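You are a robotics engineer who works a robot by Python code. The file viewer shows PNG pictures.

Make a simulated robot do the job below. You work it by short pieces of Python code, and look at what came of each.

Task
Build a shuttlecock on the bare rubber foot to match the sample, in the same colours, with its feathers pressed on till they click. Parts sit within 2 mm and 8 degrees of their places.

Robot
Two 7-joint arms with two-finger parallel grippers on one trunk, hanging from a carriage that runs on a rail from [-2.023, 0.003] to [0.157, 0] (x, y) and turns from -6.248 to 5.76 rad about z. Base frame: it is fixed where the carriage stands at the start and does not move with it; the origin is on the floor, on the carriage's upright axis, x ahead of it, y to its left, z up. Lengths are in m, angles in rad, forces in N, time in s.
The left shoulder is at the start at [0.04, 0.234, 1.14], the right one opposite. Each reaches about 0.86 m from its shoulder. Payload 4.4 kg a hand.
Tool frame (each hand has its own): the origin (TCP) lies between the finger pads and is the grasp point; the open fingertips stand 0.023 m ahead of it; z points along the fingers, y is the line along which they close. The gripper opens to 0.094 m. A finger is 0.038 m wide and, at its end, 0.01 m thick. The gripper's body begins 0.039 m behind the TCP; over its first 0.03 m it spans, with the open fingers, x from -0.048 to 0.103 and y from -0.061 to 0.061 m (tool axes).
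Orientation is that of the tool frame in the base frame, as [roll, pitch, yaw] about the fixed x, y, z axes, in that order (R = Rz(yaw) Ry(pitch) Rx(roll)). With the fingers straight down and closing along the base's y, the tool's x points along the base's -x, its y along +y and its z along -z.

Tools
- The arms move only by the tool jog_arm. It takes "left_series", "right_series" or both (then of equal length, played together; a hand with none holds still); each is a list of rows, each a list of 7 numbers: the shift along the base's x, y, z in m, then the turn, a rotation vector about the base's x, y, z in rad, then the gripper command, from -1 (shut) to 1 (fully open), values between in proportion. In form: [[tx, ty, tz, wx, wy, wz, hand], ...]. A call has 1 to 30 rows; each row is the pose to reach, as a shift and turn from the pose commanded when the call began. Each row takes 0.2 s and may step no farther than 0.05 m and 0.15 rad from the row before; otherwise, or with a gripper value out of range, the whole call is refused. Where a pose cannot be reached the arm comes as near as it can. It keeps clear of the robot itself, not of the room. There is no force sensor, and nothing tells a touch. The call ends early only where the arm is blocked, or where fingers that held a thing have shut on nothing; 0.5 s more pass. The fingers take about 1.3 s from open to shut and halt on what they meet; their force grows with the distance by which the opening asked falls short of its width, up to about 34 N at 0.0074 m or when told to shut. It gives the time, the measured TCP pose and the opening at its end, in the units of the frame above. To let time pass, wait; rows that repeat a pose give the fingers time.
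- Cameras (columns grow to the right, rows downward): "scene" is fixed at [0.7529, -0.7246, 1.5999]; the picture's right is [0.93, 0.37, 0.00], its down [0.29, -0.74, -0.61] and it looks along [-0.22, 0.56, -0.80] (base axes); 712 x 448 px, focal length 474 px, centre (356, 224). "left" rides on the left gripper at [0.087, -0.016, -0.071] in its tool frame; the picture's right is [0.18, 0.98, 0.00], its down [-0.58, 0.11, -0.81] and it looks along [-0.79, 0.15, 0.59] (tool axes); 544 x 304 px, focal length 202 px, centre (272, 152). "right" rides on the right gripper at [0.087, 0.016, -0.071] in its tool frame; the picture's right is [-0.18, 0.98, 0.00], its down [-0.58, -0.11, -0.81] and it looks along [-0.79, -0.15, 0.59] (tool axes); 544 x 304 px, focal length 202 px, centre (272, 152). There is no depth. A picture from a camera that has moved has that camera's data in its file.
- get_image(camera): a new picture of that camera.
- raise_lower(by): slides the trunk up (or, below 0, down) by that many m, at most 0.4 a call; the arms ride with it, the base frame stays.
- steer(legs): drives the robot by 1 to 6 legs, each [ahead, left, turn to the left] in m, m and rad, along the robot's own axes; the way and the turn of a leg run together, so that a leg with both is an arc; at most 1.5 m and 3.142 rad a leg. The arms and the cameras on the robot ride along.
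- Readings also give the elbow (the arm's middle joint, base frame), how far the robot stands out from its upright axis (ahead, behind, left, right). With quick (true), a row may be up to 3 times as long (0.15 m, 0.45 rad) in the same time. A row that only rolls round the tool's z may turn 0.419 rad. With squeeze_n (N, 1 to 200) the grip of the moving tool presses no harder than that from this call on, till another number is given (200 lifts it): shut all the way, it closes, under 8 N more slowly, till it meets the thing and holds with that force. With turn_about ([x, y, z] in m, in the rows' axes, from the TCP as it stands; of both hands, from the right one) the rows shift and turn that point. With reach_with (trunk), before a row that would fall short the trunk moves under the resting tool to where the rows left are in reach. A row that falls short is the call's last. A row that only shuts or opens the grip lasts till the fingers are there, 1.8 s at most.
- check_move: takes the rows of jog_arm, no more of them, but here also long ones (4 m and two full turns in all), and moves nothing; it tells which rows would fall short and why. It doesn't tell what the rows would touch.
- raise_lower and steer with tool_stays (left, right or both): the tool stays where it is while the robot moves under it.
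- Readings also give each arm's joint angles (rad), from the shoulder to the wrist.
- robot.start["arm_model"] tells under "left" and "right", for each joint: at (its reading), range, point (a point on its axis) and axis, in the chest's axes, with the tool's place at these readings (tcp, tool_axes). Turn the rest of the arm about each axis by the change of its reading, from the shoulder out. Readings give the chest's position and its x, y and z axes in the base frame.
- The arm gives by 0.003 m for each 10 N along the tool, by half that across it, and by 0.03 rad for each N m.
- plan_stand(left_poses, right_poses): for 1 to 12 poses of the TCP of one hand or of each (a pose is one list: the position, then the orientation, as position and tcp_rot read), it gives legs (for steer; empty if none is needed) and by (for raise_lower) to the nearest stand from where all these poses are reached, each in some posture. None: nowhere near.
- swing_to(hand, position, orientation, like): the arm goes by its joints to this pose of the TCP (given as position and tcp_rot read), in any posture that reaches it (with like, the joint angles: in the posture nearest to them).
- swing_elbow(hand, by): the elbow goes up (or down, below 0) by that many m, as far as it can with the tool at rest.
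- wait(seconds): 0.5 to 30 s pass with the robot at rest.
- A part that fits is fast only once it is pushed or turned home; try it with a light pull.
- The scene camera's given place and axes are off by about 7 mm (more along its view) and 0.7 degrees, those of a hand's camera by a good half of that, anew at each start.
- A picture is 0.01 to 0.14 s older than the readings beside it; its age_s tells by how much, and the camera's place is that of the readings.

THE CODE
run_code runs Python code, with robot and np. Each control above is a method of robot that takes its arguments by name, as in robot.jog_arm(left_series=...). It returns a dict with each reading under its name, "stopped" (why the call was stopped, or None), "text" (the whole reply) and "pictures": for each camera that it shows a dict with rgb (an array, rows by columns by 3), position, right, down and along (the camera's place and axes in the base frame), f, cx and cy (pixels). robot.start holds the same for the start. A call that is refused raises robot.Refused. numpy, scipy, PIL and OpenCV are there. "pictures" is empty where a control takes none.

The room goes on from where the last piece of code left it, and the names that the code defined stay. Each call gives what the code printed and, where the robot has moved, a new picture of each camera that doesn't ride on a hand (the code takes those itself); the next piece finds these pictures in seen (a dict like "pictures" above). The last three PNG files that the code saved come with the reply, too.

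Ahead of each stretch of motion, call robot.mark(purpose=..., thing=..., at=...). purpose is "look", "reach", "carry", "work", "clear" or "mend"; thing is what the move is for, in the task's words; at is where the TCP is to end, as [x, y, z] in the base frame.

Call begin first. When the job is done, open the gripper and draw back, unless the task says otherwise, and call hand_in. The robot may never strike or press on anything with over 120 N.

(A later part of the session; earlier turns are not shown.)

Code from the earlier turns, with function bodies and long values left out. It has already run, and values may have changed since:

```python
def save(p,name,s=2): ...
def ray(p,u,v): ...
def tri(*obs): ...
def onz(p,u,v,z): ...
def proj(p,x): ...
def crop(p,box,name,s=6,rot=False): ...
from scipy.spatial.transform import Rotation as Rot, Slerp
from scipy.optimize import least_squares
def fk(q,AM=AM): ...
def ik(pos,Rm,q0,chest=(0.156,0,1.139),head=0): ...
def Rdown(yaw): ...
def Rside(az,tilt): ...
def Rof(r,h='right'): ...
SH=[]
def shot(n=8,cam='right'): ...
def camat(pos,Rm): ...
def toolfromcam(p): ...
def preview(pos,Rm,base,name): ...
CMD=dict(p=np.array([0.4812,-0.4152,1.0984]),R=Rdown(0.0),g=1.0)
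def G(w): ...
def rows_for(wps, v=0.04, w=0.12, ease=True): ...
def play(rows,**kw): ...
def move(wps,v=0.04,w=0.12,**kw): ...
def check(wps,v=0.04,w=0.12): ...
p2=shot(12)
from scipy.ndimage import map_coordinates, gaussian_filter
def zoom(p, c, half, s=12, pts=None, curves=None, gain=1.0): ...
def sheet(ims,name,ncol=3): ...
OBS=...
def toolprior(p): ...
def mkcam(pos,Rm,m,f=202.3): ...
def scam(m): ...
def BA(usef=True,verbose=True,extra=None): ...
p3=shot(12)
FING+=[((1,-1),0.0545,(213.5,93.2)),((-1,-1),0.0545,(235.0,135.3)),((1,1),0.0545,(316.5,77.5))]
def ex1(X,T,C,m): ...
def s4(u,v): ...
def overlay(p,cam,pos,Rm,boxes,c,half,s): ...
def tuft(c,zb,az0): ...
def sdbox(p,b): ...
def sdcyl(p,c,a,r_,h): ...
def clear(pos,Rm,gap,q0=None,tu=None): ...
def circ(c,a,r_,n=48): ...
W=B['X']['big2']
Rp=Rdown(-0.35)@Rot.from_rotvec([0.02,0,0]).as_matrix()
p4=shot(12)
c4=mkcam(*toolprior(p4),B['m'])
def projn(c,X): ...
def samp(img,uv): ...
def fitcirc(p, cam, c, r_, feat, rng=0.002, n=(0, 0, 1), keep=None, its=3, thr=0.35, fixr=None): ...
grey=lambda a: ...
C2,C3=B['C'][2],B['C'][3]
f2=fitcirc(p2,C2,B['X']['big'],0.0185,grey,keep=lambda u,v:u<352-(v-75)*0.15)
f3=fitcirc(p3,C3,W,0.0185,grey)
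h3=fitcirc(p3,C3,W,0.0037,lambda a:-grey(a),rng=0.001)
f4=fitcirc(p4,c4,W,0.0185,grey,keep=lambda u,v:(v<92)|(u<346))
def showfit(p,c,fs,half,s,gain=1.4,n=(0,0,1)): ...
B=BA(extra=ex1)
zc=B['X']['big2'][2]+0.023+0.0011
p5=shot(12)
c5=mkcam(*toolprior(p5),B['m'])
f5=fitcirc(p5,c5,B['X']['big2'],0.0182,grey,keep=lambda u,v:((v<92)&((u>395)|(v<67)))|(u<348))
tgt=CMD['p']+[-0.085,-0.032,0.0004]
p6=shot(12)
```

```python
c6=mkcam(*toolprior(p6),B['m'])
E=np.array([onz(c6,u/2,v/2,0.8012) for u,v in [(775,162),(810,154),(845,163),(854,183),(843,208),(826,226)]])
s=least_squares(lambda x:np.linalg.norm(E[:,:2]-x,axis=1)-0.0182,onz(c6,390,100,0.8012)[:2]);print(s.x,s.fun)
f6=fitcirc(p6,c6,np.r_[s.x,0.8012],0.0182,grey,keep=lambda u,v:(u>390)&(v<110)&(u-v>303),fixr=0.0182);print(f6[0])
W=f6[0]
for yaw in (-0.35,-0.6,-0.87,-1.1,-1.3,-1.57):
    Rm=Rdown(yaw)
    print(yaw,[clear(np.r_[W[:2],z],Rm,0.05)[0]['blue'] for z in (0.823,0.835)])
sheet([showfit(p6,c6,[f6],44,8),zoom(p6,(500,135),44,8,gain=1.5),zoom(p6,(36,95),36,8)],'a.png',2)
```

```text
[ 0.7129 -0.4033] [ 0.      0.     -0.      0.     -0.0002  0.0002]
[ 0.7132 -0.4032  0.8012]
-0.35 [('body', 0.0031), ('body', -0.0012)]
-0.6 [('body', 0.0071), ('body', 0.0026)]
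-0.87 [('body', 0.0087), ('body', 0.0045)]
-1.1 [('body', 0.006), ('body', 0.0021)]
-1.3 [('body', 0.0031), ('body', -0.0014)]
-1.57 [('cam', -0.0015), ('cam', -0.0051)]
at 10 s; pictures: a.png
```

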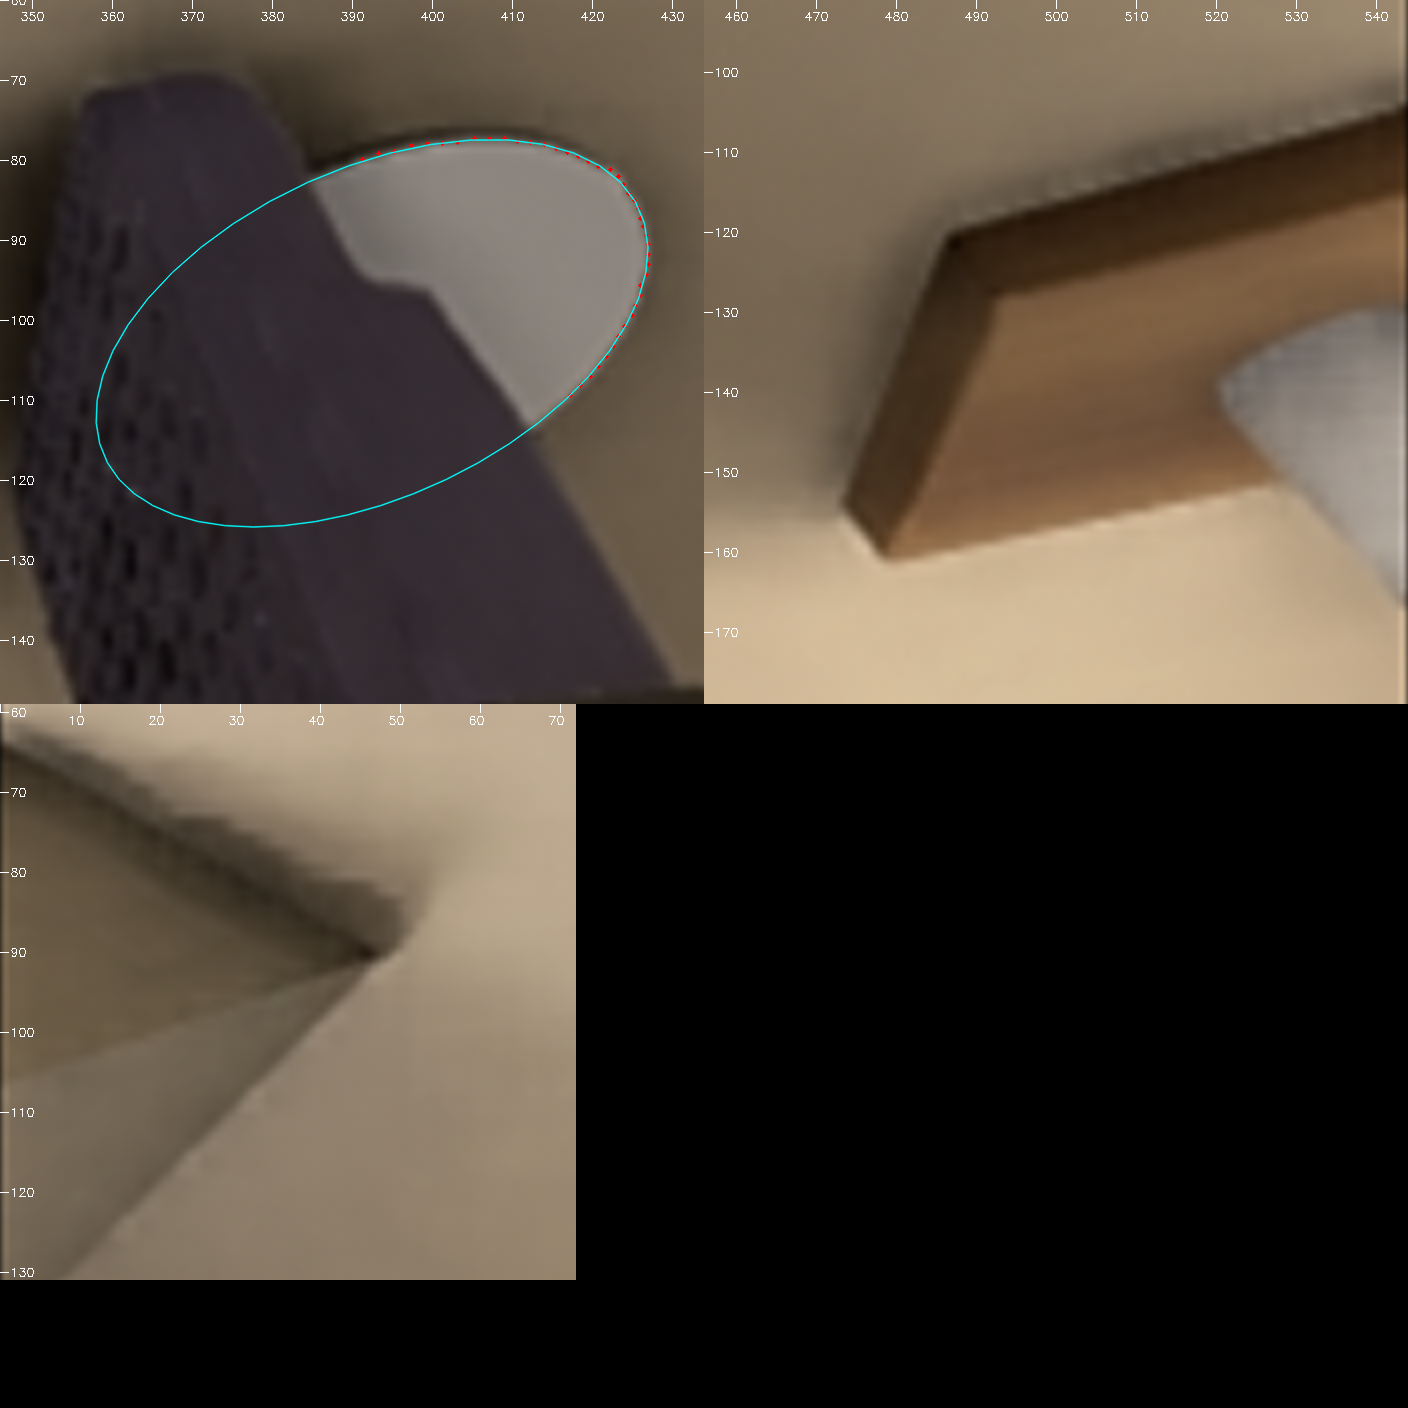

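```python
Rg=Rdown(-0.87)
robot.mark(purpose='reach',thing='large washer',at=[float(W[0]),float(W[1]),0.8228])
sl=Slerp([0,1],Rot.from_matrix([CMD['R'],Rg]))
h=np.r_[W[:2],0.830]
r=move([(CMD['p']+[0,0,0.008],CMD['R'],1.0,0.008),(h,Rg,G(0.05))],v=0.02)
p7=shot(12);print(toolfromcam(p7)[0],Rot.from_matrix(toolfromcam(p7)[1]@CMD['R'].T).as_rotvec())
c7=mkcam(*toolprior(p7),B['m'])
save(p7,'a.png',2)
f7=fitcirc(p7,c7,W,0.0182,grey,rng=0.003);print(f7[0],f7[1],f7[3]);t,Rm=toolprior(p7);print('in tool',Rm.T@(f7[0]-t))
sheet([showfit(p7,c7,[f7],(64,48),9,gain=1.8)],'b.png',1)
```

```text
t 12.4 stopped None rows 7 cmd [ 0.7132 -0.4032  0.83  ] meas [0.7125, -0.4033, 0.8296] dRot [-0.0038  0.0015  0.0024] gap 0.0496 
 q [0.808, 0.834, -0.766, 1.445, 1.065, -1.682, 1.246] elbow [0.4019, -0.4986, 0.973] chest [0.1533, -0.0014, 1.1406]
[ 0.714  -0.4029  0.8301] [-0.0035  0.0007  0.002 ]
[ 0.7127 -0.4047  0.8012] 0.018232088170722933 0.09158657605651266
in tool [-0.0008 -0.0014  0.0287]
at 12 s; pictures: scene, a.png, b.png
```

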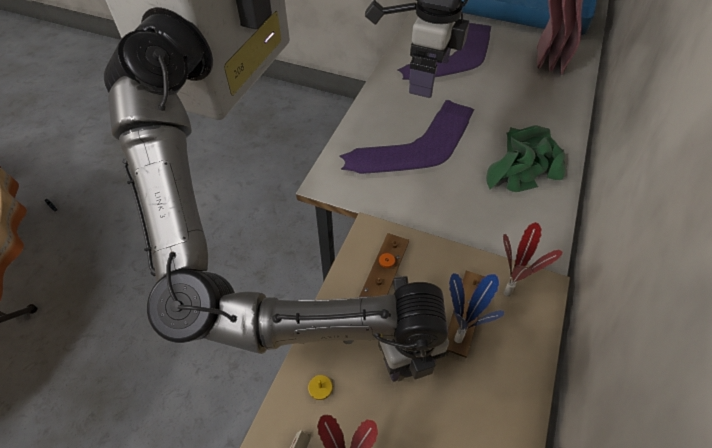

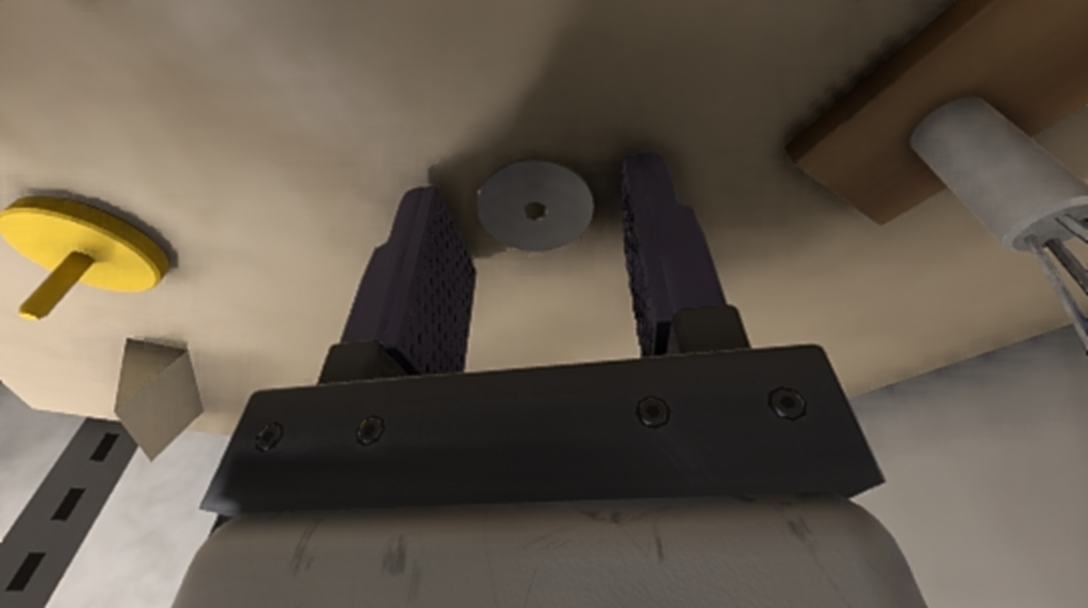

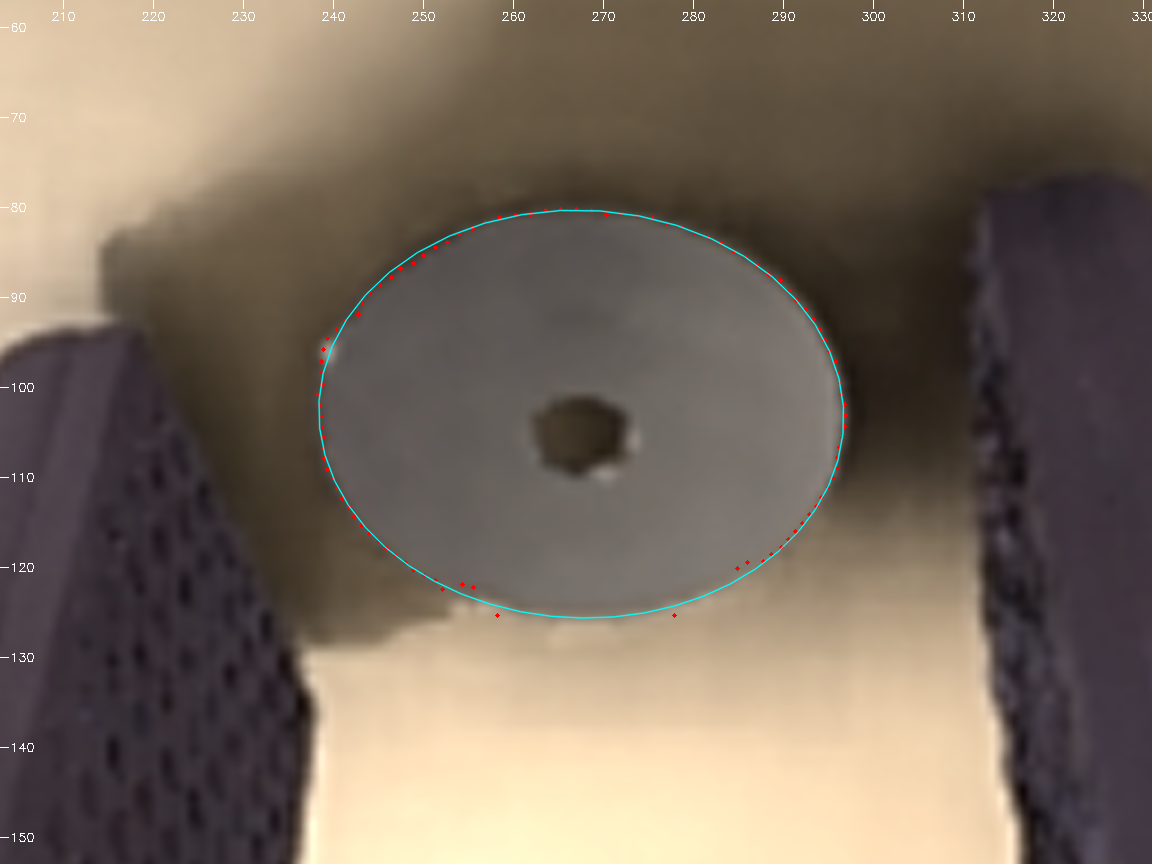

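```python
g=np.r_[f7[0][:2],0.8221]
robot.mark(purpose='reach',thing='large washer',at=g.tolist())
rows=rows_for([(g,Rg,G(0.045))],v=0.005);rows.append(rows[-1][:6]+[-1.0])
r=play(rows,squeeze_n=10)
p8=shot(12);print(toolfromcam(p8)[0],Rot.from_matrix(toolfromcam(p8)[1]@CMD['R'].T).as_rotvec())
c8=mkcam(*toolprior(p8),B['m'])
f8=fitcirc(p8,c8,f7[0],0.0182,grey,rng=0.002);print(f8[0],f8[1],f8[3]);t,Rm=toolprior(p8);print('in tool',Rm.T@(f8[0]-t))
sheet([showfit(p8,c8,[f8],(64,48),9,gain=1.8)],'a.png',1)
sheet([zoom(p7,(50,140),(52,48),7),zoom(p8,(50,145),(52,48),7),zoom(p7,(420,92),(36,30),8,gain=1.8),zoom(p8,(425,100),(36,30),8,gain=1.8)],'b.png',2)
```

```text
t 14.3 stopped None rows 4 cmd [ 0.7127 -0.4047  0.8221] meas [0.7135, -0.4055, 0.8219] dRot [0.0004 0.0011 0.0004] gap 0.0345 
 q [0.799, 0.833, -0.766, 1.435, 1.059, -1.667, 1.241] elbow [0.4006, -0.497, 0.9688] chest [0.1532, -0.0015, 1.1406]
[ 0.7135 -0.4041  0.822 ] [-0.0004  0.0004 -0.0002]
[ 0.7124 -0.4031  0.8012] 0.01795870643883985 0.0819037404640871
in tool [0.002  0.0002 0.0208]
at 14 s; pictures: scene, a.png, b.png
```

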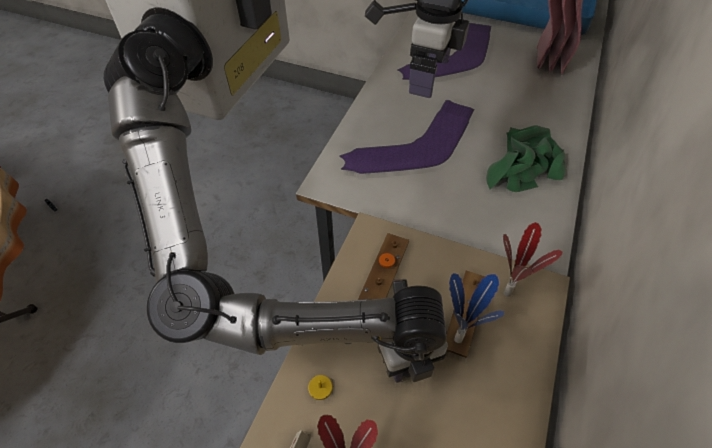

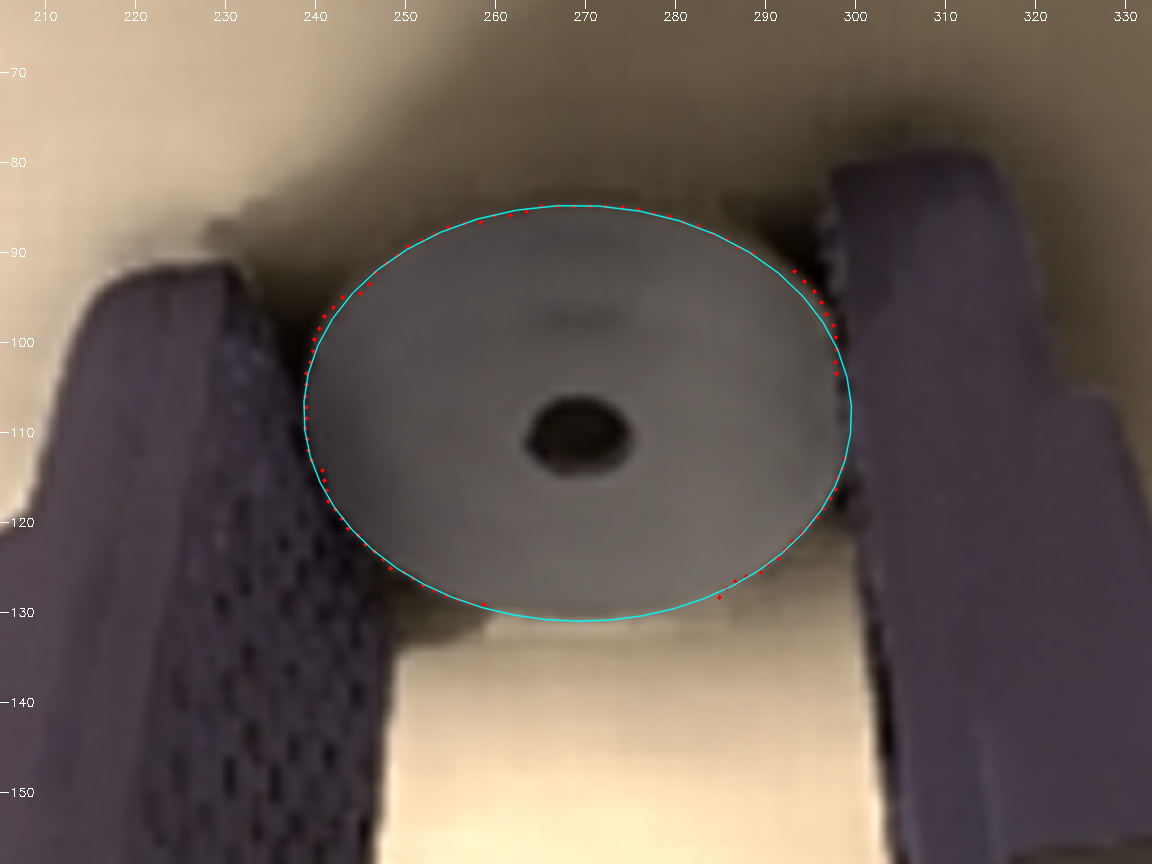

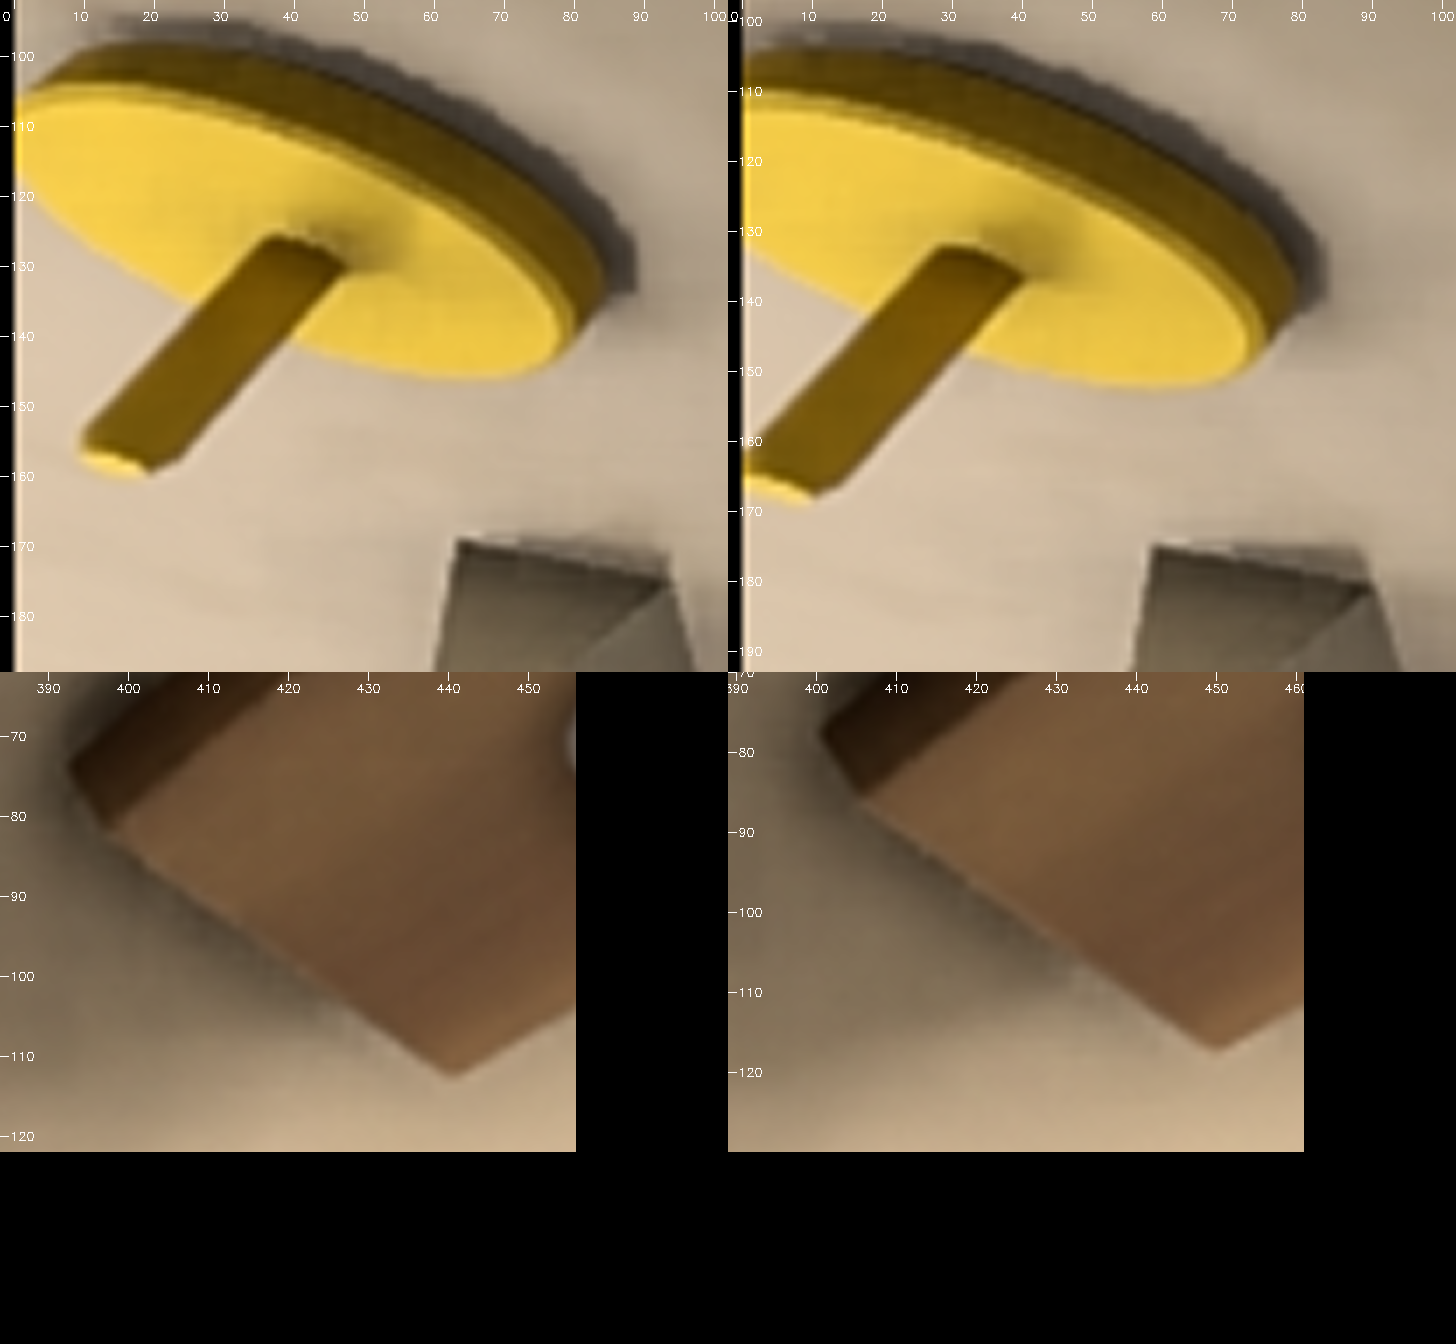

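```python
OBS[3]['sign2']=(77,132.4,0.5)
OBS[5]=dict(PA=(444.5,32,0.6),PB=(437.5,105,0.6),big2=(371.8,90.2,0.4))
OBS[6]=dict(PA=(492.4,128.3,0.6),PB=(479,161.3,0.6),sign2=(47.5,90.7,0.6))
OBS[7]=dict(sign=(63.2,168.8),sign2=(93.7,174.8),PA=(397.3,81.8,0.6),PB=(440.6,112.9,0.5),tip=(14.3,158.1),foot=(41.2,128.3,0.4))
OBS[8]=dict(sign=(58.4,174.7),sign2=(90.1,180.5),PA=(405.7,86,0.6),PB=(450.1,117.6,0.5),tip=(4.7,166.8,0.5),foot=(33.8,134.6,0.4))
def ex1(X,T,C,m): return [np.array([(X['big2'][2]-X['big'][2])/0.0001,(X['PA'][2]-X['PB'][2])/0.0002,(X['sign'][2]-X['sign2'][2])/0.0002,(X['big'][2]-X['sign'][2]-0.0013)/0.0005])]
B=BA(extra=ex1)
tip=B['X']['tip']
hov=np.r_[tip[:2]-(Rg@[0.001,0.0002,0])[:2],tip[2]+0.023+0.026]
robot.mark(purpose='carry',thing='large washer',at=[float(hov[0]),float(hov[1]),0.831])
mid=CMD['p']+(hov-CMD['p'])*[0.5,0.5,0.9]
r=move([(CMD['p']+[-0.004,-0.003,0.008],Rg,-1,0.008),(mid,Rg,-1),(hov,Rg,-1)],v=0.025)
p9=shot(12);print(toolfromcam(p9)[0],Rot.from_matrix(toolfromcam(p9)[1]@CMD['R'].T).as_rotvec())
c9=mkcam(*toolprior(p9),B['m']);print({k:proj(c9,B['X'][k]) for k in ('tip','foot','sign','sign2','PA','PB')})
save(p9,'a.png',2)
sheet([zoom(p9,(268,85),(55,55),9,gain=1.5)],'b.png',1)
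```

```text
cost 63.60834066432611 dof 104 
mount [-0.0036 -0.0002  0.0015 -0.0022 -0.0052 -0.0091] sd [0.0007 0.0002 0.0009 0.002  0.0014 0.0017] 
scene [-0.0073  0.0086 -0.0094  0.0062  0.006   0.0012] fg [-0.0008  0.0009 -0.0002]
[[ 0.0003  0.0001  0.0003  0.0002 -0.0007  0.0001]
 [-0.0007  0.0001 -0.0002  0.      0.0008  0.0001]
 [ 0.0008 -0.0006  0.0001 -0.     -0.0002  0.0001]
 [ 0.0001  0.0003  0.0003  0.0001 -0.     -0.0001]
 [ 0.     -0.0001  0.      0.      0.0001 -0.0002]
 [ 0.0001 -0.0007 -0.0003 -0.0002  0.     -0.    ]
 [ 0.0002  0.0005  0.0002  0.0004 -0.0002  0.    ]
 [-0.0003  0.0004 -0.0008 -0.0001  0.0001  0.0002]
 [-0.0005 -0.      0.0006 -0.0003  0.0002 -0.0001]]
A [ 0.5875 -0.3404  0.8049] [0.0008 0.0008 0.0015] [(-0.0, -0.2), (0.2, 0.3), (-0.2, 0.1)]
B [ 0.6348 -0.3406  0.8065] [0.0009 0.0008 0.0015] [(0.0, 0.3), (0.2, -0.2), (-0.1, 0.2)]
PA [ 0.7589 -0.351   0.8081] [0.0006 0.0006 0.001 ] [(0.0, 0.1), (-0.3, -0.2), (0.5, 0.3), (-0.2, 0.1), (0.5, 0.4), (-0.4, -0.1), (-0.2, 0.1)]
PB [ 0.8015 -0.3508  0.8082] [0.0007 0.0006 0.001 ] [(0.0, -0.3), (0.1, 0.1), (-0.4, 0.0), (-0.2, -0.2), (-0.2, -0.1), (0.2, -0.4), (0.1, -0.0)]
big [ 0.7248 -0.4549  0.8014] [0.0005 0.0006 0.001 ] [(0.0, -0.1), (-0.0, 0.0), (0.0, 0.1), (-0.0, -0.1)]
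big2 [ 0.7803 -0.3793  0.8014] [0.0006 0.0005 0.001 ] [(0.2, 0.2), (0.0, 0.0), (-0.1, -0.1), (0.0, -0.0)]
foot [ 0.5896 -0.4912  0.8072] [0.0005 0.0006 0.0009] [(-0.1, 0.2), (-0.1, -0.1), (-0.0, -0.0), (0.0, -0.2), (0.2, -0.2), (-0.1, 0.0)]
green [ 0.6349 -0.3578  0.8049] [0.0006 0.0006 0.0012] [(0.1, -0.0), (0.0, 0.0), (-0.1, 0.1)]
orange [ 0.611  -0.2233  0.8212] [0.001  0.0012 0.0019] [(0.1, 0.0), (-0.0, 0.1)]
samp [ 0.6809 -0.5972  0.8152] [0.0008 0.0012 0.0013] [(-0.3, 0.1), (0.1, 0.8), (-0.2, -0.4)]
screw [ 0.5948 -0.2927  0.8083] [0.0009 0.0009 0.0016] [(-0.1, 0.0), (-0.4, -0.3), (0.3, -0.4)]
sign [ 0.5842 -0.568   0.8001] [0.0005 0.0007 0.001 ] [(0.2, -0.6), (0.1, -0.5), (0.2, 0.3), (0.1, 0.0), (-0.1, -0.0), (0.0, 0.0)]
sign2 [ 0.6076 -0.568   0.8   ] [0.0006 0.0009 0.001 ] [(-0.3, -0.0), (0.2, -0.2), (0.0, 0.1), (0.1, 0.2)]
small [ 0.599  -0.3926  0.8015] [0.0006 0.0006 0.001 ] [(0.0, 0.0), (0.0, -0.1), (0.0, 0.0)]
tip [ 0.5895 -0.4911  0.8312] [0.0005 0.0006 0.0009] [(0.3, 0.1), (-0.2, -0.0), (0.2, 0.1), (-0.1, 0.4), (-0.0, 0.0), (-0.2, -0.1)]
t 17.3 stopped None rows 9 cmd [ 0.59   -0.492   0.8802] meas [0.5902, -0.4928, 0.8802] dRot [-0.0009  0.0026  0.0004] gap 0.0345 
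 q [0.543, 1.283, -0.616, 1.806, 1.319, -1.576, 1.264] elbow [0.2783, -0.5878, 1.047] chest [0.1533, 0.0017, 1.1418]
[ 0.59  -0.493  0.88 ] [-0.0005  0.001  -0.0004]
{'tip': array([270.3914,  82.1738]), 'foot': array([270.4881,  62.7474]), 'sign': array([228.6544, 117.9246]), 'sign2': array([249.5844, 125.8532]), 'PA': array([632.8209,   5.556 ]), 'PB': array([642.3999,  42.0105])}
at 17 s; pictures: scene, a.png, b.png
```

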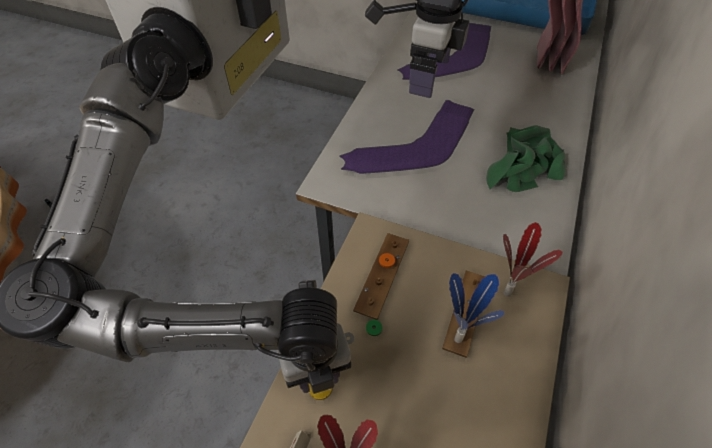

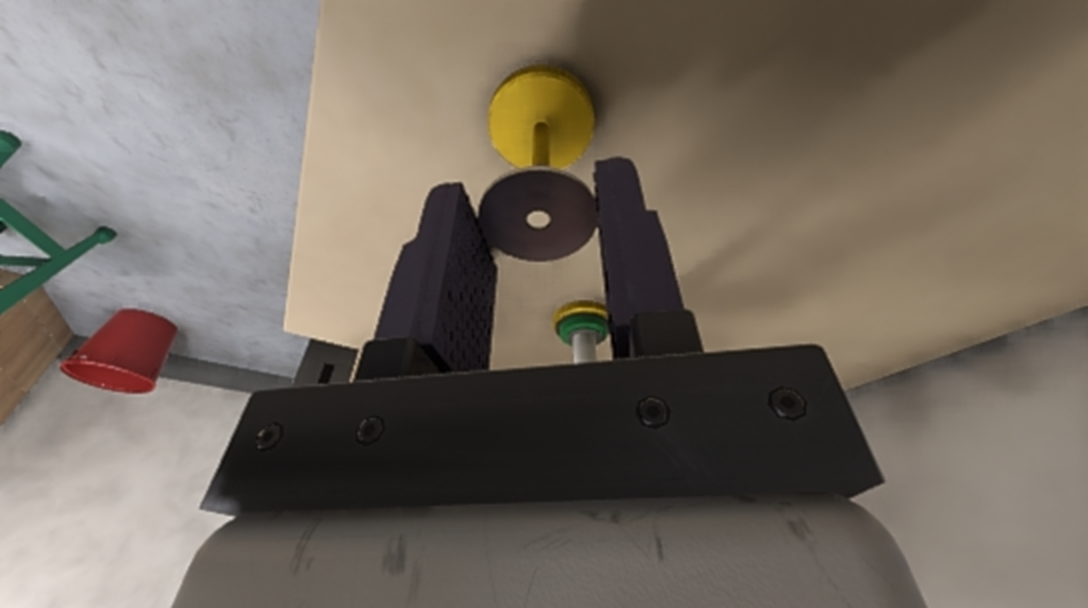

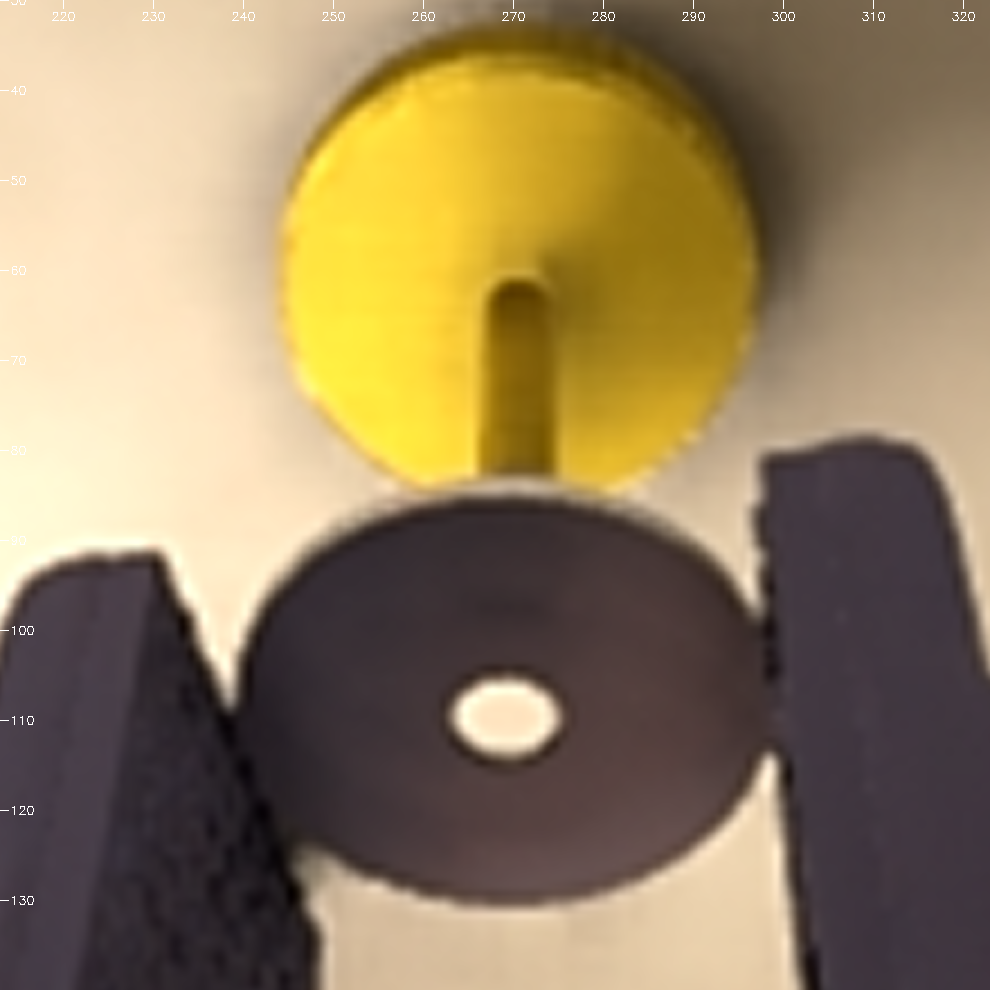

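```python
LUM=np.array([0.299,0.587,0.114])
def edgesearch(p,uv,nrm,rng=2.0):
    t=np.linspace(-rng,rng,int(rng*20)+1);F=samp(p['img'],uv[:,None]+nrm[:,None]*t[None,:,None])@LUM
    g=np.abs(np.gradient(F,t,axis=1));k=g.argmax(1);gm=g[np.arange(len(k)),k]
    return uv+nrm*t[k][:,None],(k>0)&(k<len(t)-1)&(gm>5),gm
def normals(uv):
    d=np.gradient(uv,axis=0);d/=np.linalg.norm(d,axis=1)[:,None];return np.c_[d[:,1],-d[:,0]]
def arc(cam,c,r_,a0,a1,n=24):
    d=cam['position']-c;a=np.arctan2(d[1],d[0])+np.radians(np.linspace(a0,a1,n))
    return projn(cam,c+r_*np.c_[np.cos(a),np.sin(a),0*a])
def sidel(cam,c,r_,z0,z1,sg,n=14):
    d=cam['position']-c;a=np.arctan2(d[1],d[0])+sg*np.arccos(r_/np.linalg.norm(d[:2]))
    return projn(cam,c+np.c_[np.full(n,r_*np.cos(a)),np.full(n,r_*np.sin(a)),np.linspace(z0,z1,n)])
Z=np.array([0,0,1.])
def footcurves(cam,c,g):
    r1,ch,rp=g;d=cam['position']-c;steep=d[2]>np.linalg.norm(d[:2])+0.02
    return [arc(cam,c,r1,-55,55),arc(cam,c-Z*ch,r1+ch,-55,55),arc(cam,c-Z*ch,r1+ch,92,125,10),arc(cam,c-Z*ch,r1+ch,-125,-92,10),
      arc(cam,c-Z*ch,r1+ch,130,230) if steep else arc(cam,c,r1,140,220),arc(cam,c,rp,-50,50,8),sidel(cam,c,rp,0.003,0.019,1),sidel(cam,c,rp,0.003,0.019,-1)]
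def modelfit(views,curvefun,x0,prior=None,rngs=(2.5,1.5,1.0,0.8)):
    # views: list of (p,keep); curvefun(x)-> list (per view) of lists of curves
    x=np.array(x0,float)
    for rg in rngs:
        D=[]
        for (p,keep),cs in zip(views,curvefun(x)):
            uv=np.vstack(cs);nr=np.vstack([normals(c) for c in cs]);e,ok,gm=edgesearch(p,uv,nr,rg)
            ok&=(uv[:,0]>2)&(uv[:,1]>2)&(uv[:,0]<p['img'].shape[1]-2)
            if keep: ok&=keep(uv[:,0],uv[:,1])
            D.append((e,nr,ok))
        def f(x):
            r=[((np.vstack(cs)-e)*nr).sum(1)[ok] for cs,(e,nr,ok) in zip(curvefun(x),D)]
            return np.concatenate(r+([prior(x)] if prior else []))
        s=least_squares(f,x,loss='soft_l1',f_scale=0.25,x_scale=0.001);x=s.x
    return x,[e[ok] for e,nr,ok in D],np.median(np.abs(s.fun))
CC=dict(B['C']);CC[9]=c9
ids=[2,3,7,8,9];F0=B['X']['foot']
views=[(SH[i],(lambda u,v:v<81) if i==9 else None) for i in ids]
cf=lambda x:[footcurves(CC[i],F0+np.r_[x[3+2*k:5+2*k],0],x[:3]) for k,i in enumerate(ids)]
x,E,res=modelfit(views,cf,np.r_[0.020,0.001,0.0028,np.zeros(10)]);print(x*1000,res)
FG=x[:3]
for k,i in enumerate(ids):print(i,proj(CC[i],F0+np.r_[x[3+2*k:5+2*k],0]))
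sheet([zoom(SH[i],np.maximum(proj(CC[i],F0),40),40,7,pts=E[k],curves=cf(x)[k]) for k,i in enumerate(ids)],'a.png',3)
```

```text
[19.095   1.042   2.8914  0.0987 -0.203  -0.3354  0.1155 -0.0997 -0.451
  0.0139 -0.3089  0.0532  0.1573] 0.0972732923944197
2 [156.6173  45.0303]
3 [-6.0378 41.923 ]
7 [ 41.3639 128.4978]
8 [ 33.9299 134.9028]
9 [270.6547  62.6084]
at 17 s; pictures: a.png
```

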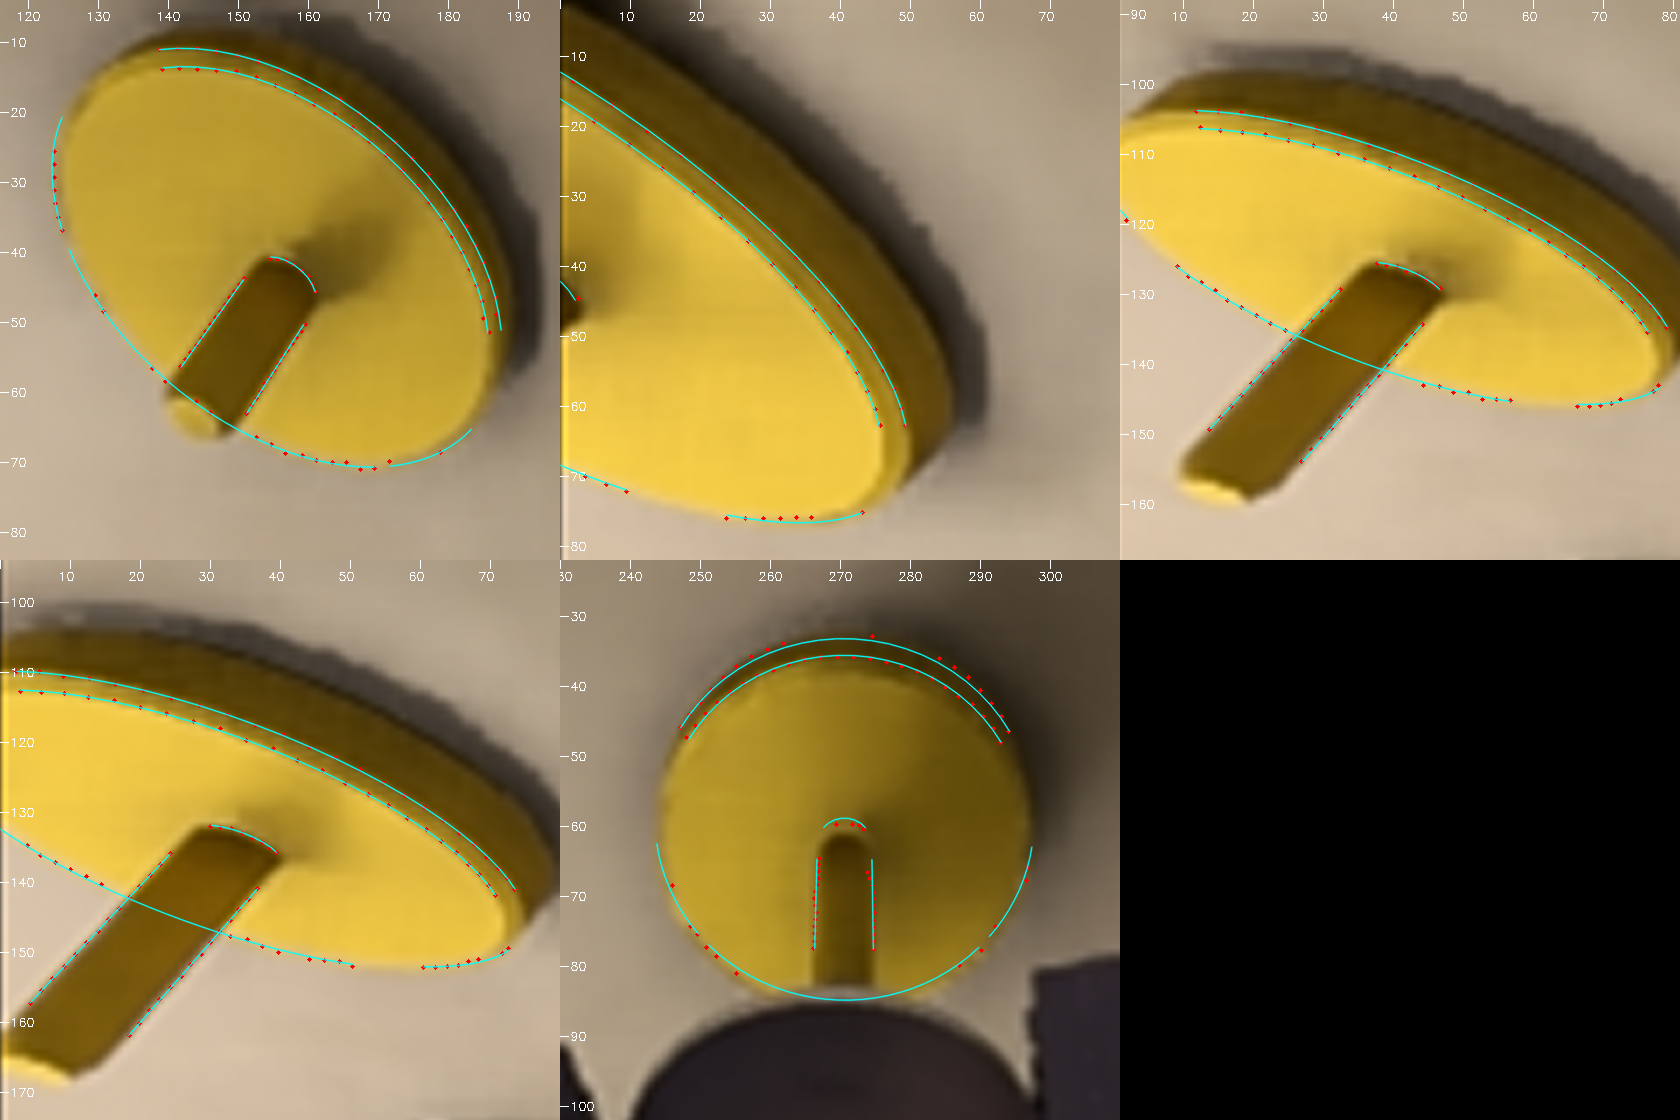

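```python
for k,i in enumerate(ids[:-1]):OBS[i]['foot']=(*proj(CC[i],F0+np.r_[x[3+2*k:5+2*k],0]),0.25 if i!=3 else 0.5)
def fitfoot(p,cam,uv0,keep=None,rngs=(1.2,1.0,0.8),sel=None):
    c0=onz(cam,*uv0,B['X']['foot'][2])
    cf=lambda x:[[c for j,c in enumerate(footcurves(cam,c0+np.r_[x,0],FG)) if sel is None or j in sel]]
    x,E,res=modelfit([(p,keep)],cf,np.zeros(2),rngs=rngs);c=c0+np.r_[x,0]
    return c,proj(cam,c),res,E[0],cf(x)[0]
ff=fitfoot(p9,c9,(270.5,64.7),lambda u,v:v<81);print(ff[:3])
def fitring(p,cam,c0,specs,keep=None,rngs=(1.5,1.0,0.8),free_scale=False):
    # specs: (radius,dz,a0,a1)
    cf=lambda x:[[arc(cam,c0+np.r_[x[:2],dz],r_*(1+x[2]*10),a0,a1,max(6,int(abs(a1-a0)*r_*15))) for r_,dz,a0,a1 in specs]]
    x,E,res=modelfit([(p,keep)],cf,np.zeros(3),prior=lambda x:np.array([x[2]*(1 if free_scale else 1e5)]),rngs=rngs);c=c0+np.r_[x[:2],0]
    return c,proj(cam,c),res,E[0],cf(x)[0],1+x[2]*10
t9,R9=toolprior(p9)
fw=fitring(p9,c9,onz(c9,269.3,110.3,t9[2]-0.0215),[(0.0182,0,-60,60),(0.0182,0,120,240),(0.0036,0,-80,80)],free_scale=True);print(fw[:3],fw[5])
C3=B['C'][3];fw3=fitring(p3,C3,B['X']['big2'],[(0.0182,0,-180,180),(0.0036,0,-180,180)],free_scale=True);print(fw3[:3],fw3[5])
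C7=B['C'][7];fw7=fitring(p7,C7,onz(C7,*proj(c7,f7[0]),B['X']['big'][2]),[(0.0182,0,-180,180),(0.0036,0,-80,80)],free_scale=True);print(fw7[:3],fw7[5])
C8=B['C'][8];fw8=fitring(p8,C8,onz(C8,*proj(c8,f8[0]),B['X']['big'][2]),[(0.0182,0,-60,60),(0.0182,0,120,240),(0.0036,0,-80,80)],free_scale=True);print(fw8[:3],fw8[5])
sheet([zoom(p9,(268,83),54,8,pts=np.vstack([ff[3],fw[3]]),curves=ff[4]+fw[4]),zoom(p9,(292,165),20,16)],'a.png',2)
OBS[9]=dict(foot=(*ff[1],0.2))
FING+=[((1,-1),0.0345,(230.6,91.0)),((-1,-1),0.0345,(248.7,133.7)),((1,1),0.0345,(297.3,80.6))]
B=BA(extra=ex1)
```

```text
(array([ 0.5904, -0.4925,  0.8072]), array([270.5861,  64.7306]), np.float64(0.10706032616400592))
(array([ 0.5893, -0.4918,  0.8586]), array([269.2175, 110.6337]), np.float64(0.09985827077685909)) 0.9849688987380171
(array([ 0.7803, -0.3793,  0.8014]), array([437.1967,  34.1034]), np.float64(0.09045075055261714)) 0.9949028935928625
(array([ 0.712 , -0.4036,  0.8014]), array([267.7043, 105.7004]), np.float64(0.16673541179096027)) 0.9893234731034479
(array([ 0.712 , -0.4034,  0.8014]), array([269.27  , 110.7105]), np.float64(0.08008432183049344)) 0.9892014336774319
cost 72.5070164985136 dof 114 
mount [-0.0034 -0.0002  0.0014 -0.0011 -0.0051 -0.0104] sd [0.0006 0.0002 0.0009 0.0018 0.0014 0.0016] 
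scene [-0.0075  0.0092 -0.0091  0.0055  0.0057  0.0018] fg [-0.0008  0.001  -0.0001]
[[ 0.0004  0.      0.0004  0.     -0.0008  0.    ]
 [-0.0006  0.0001 -0.0002  0.      0.0007  0.0001]
 [ 0.0009 -0.0006  0.0002 -0.0001 -0.0002  0.0001]
 [ 0.0002  0.0001  0.0003 -0.      0.      0.0001]
 [ 0.0001 -0.0001  0.0001  0.      0.0001 -0.0002]
 [ 0.0001 -0.0008 -0.0003 -0.0002  0.     -0.    ]
 [ 0.0003  0.0004  0.0002  0.0003 -0.0002  0.    ]
 [-0.0003  0.0003 -0.0008 -0.      0.0001  0.0003]
 [-0.0006 -0.0001  0.0006 -0.0002  0.0002  0.    ]
 [-0.0004  0.0006 -0.0004  0.0002  0.0001  0.    ]]
A [ 0.5874 -0.3405  0.8049] [0.0008 0.0007 0.0015] [(-0.0, -0.2), (0.2, 0.3), (-0.2, 0.1)]
B [ 0.6347 -0.3406  0.8065] [0.0008 0.0007 0.0014] [(0.0, 0.3), (0.2, -0.2), (-0.1, 0.2)]
PA [ 0.7589 -0.3509  0.8079] [0.0005 0.0005 0.001 ] [(0.0, 0.1), (-0.2, -0.2), (0.5, 0.3), (-0.2, 0.2), (0.5, 0.4), (-0.4, -0.1), (-0.3, 0.1)]
PB [ 0.8015 -0.3506  0.8081] [0.0007 0.0005 0.001 ] [(0.0, -0.3), (0.2, 0.1), (-0.3, -0.0), (-0.1, -0.2), (-0.2, -0.1), (0.1, -0.3), (0.1, 0.0)]
big [ 0.7247 -0.4548  0.8016] [0.0005 0.0005 0.001 ] [(0.0, -0.1), (0.0, -0.0), (0.0, 0.1), (-0.0, -0.1)]
big2 [ 0.7801 -0.3793  0.8016] [0.0006 0.0005 0.001 ] [(0.2, 0.2), (0.0, -0.0), (-0.1, -0.0), (-0.0, 0.0)]
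foot [ 0.5896 -0.4913  0.8077] [0.0004 0.0005 0.0009] [(-0.1, 0.3), (-0.1, -0.1), (-0.0, -0.1), (0.0, -0.2), (0.3, 0.4), (0.0, -0.1), (-0.1, -0.0), (-0.0, -0.1)]
green [ 0.6348 -0.3578  0.805 ] [0.0006 0.0006 0.0011] [(0.1, -0.0), (0.0, 0.0), (-0.1, 0.1)]
orange [ 0.6107 -0.2232  0.821 ] [0.001  0.0011 0.0018] [(0.1, 0.0), (-0.1, 0.1)]
samp [ 0.681  -0.5972  0.8155] [0.0008 0.0011 0.0013] [(-0.3, 0.1), (0.1, 0.8), (-0.2, -0.4)]
screw [ 0.5947 -0.2928  0.8082] [0.0009 0.0008 0.0015] [(-0.1, 0.0), (-0.4, -0.2), (0.3, -0.4)]
sign [ 0.5842 -0.5683  0.8003] [0.0005 0.0007 0.0009] [(0.1, -0.6), (0.1, -0.5), (0.2, 0.4), (-0.1, -0.1), (-0.0, -0.0), (0.2, 0.0)]
sign2 [ 0.6077 -0.5683  0.8002] [0.0005 0.0009 0.0009] [(-0.5, -0.1), (0.2, -0.1), (0.1, 0.2), (0.2, 0.3)]
small [ 0.5989 -0.3926  0.8017] [0.0005 0.0005 0.001 ] [(0.0, 0.0), (0.0, -0.1), (0.0, 0.1)]
tip [ 0.5895 -0.4912  0.8315] [0.0004 0.0005 0.0009] [(0.3, 0.1), (-0.2, -0.1), (0.2, 0.1), (-0.1, 0.4), (0.0, 0.0), (-0.1, -0.1)]
at 17 s; pictures: a.png
```

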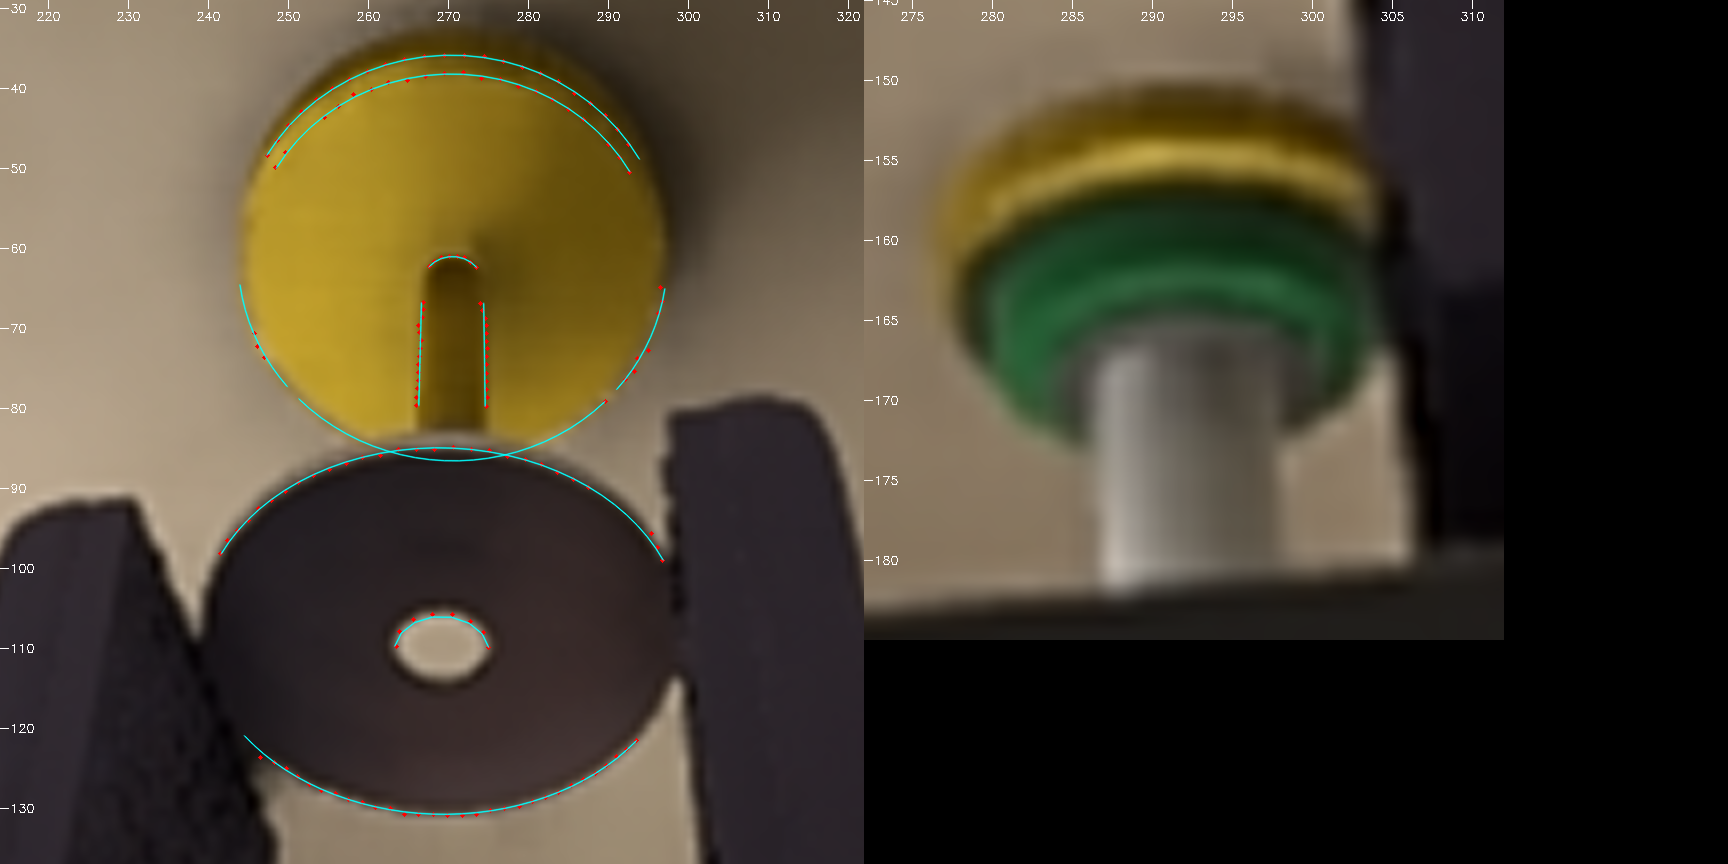

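```python
OBS[9]['samp']=(292.2,169.8);OBS[1]['samp']=(207.8,107.2,0.6)
B=BA(extra=ex1,verbose=False);tip=B['X']['tip'];foot=B['X']['foot']
t8,R8=B['T'][8];hand=R8.T@(onz(B['C'][8],*fw[1],B['X']['big'][2])-t8);print('in hand',hand)
t9,R9=B['T'][9];wnow=t9+R9@hand;print('washer',wnow,'pin',foot,tip,'tcp',t9)
d=np.r_[foot[:2]-wnow[:2],tip[2]+0.0015+0.0015-wnow[2]];print(d)
robot.mark(purpose='carry',thing='large washer',at=[*(CMD['p']+d)[:2].tolist(),0.831])
r=move([(CMD['p']+d,Rg,-1)],v=0.01)
p10=shot(12);print(toolfromcam(p10)[0],Rot.from_matrix(toolfromcam(p10)[1]@CMD['R'].T).as_rotvec())
c10=mkcam(*toolprior(p10),B['m']);print({k:proj(c10,B['X'][k]) for k in ('tip','foot','sign','sign2','samp')})
sheet([zoom(p10,(268,95),(55,55),9,gain=1.5)],'b.png',1)
```

```text
in hand [0.0019 0.0002 0.021 ]
washer [ 0.5886 -0.4908  0.8586] pin [ 0.5896 -0.4913  0.8077] [ 0.5895 -0.4912  0.8315] tcp [ 0.5897 -0.4923  0.8796]
[ 0.001  -0.0005 -0.0241]
t 18.5 stopped None rows 4 cmd [ 0.5911 -0.4926  0.8561] meas [0.59, -0.493, 0.8559] dRot [0.0004 0.0011 0.0004] gap 0.0345 
 q [0.513, 1.264, -0.632, 1.782, 1.288, -1.532, 1.253] elbow [0.2802, -0.587, 1.0411] chest [0.1533, 0.0017, 1.1418]
[ 0.5893 -0.4922  0.8555] [ 0.0006  0.001  -0.0002]
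{'tip': array([270.4667, 107.7442]), 'foot': array([270.6036,  83.9439]), 'sign': array([225.6033, 136.9127]), 'sign2': array([248.068 , 144.4866]), 'samp': array([293.2474, 186.67  ])}
at 18 s; pictures: scene, b.png
```

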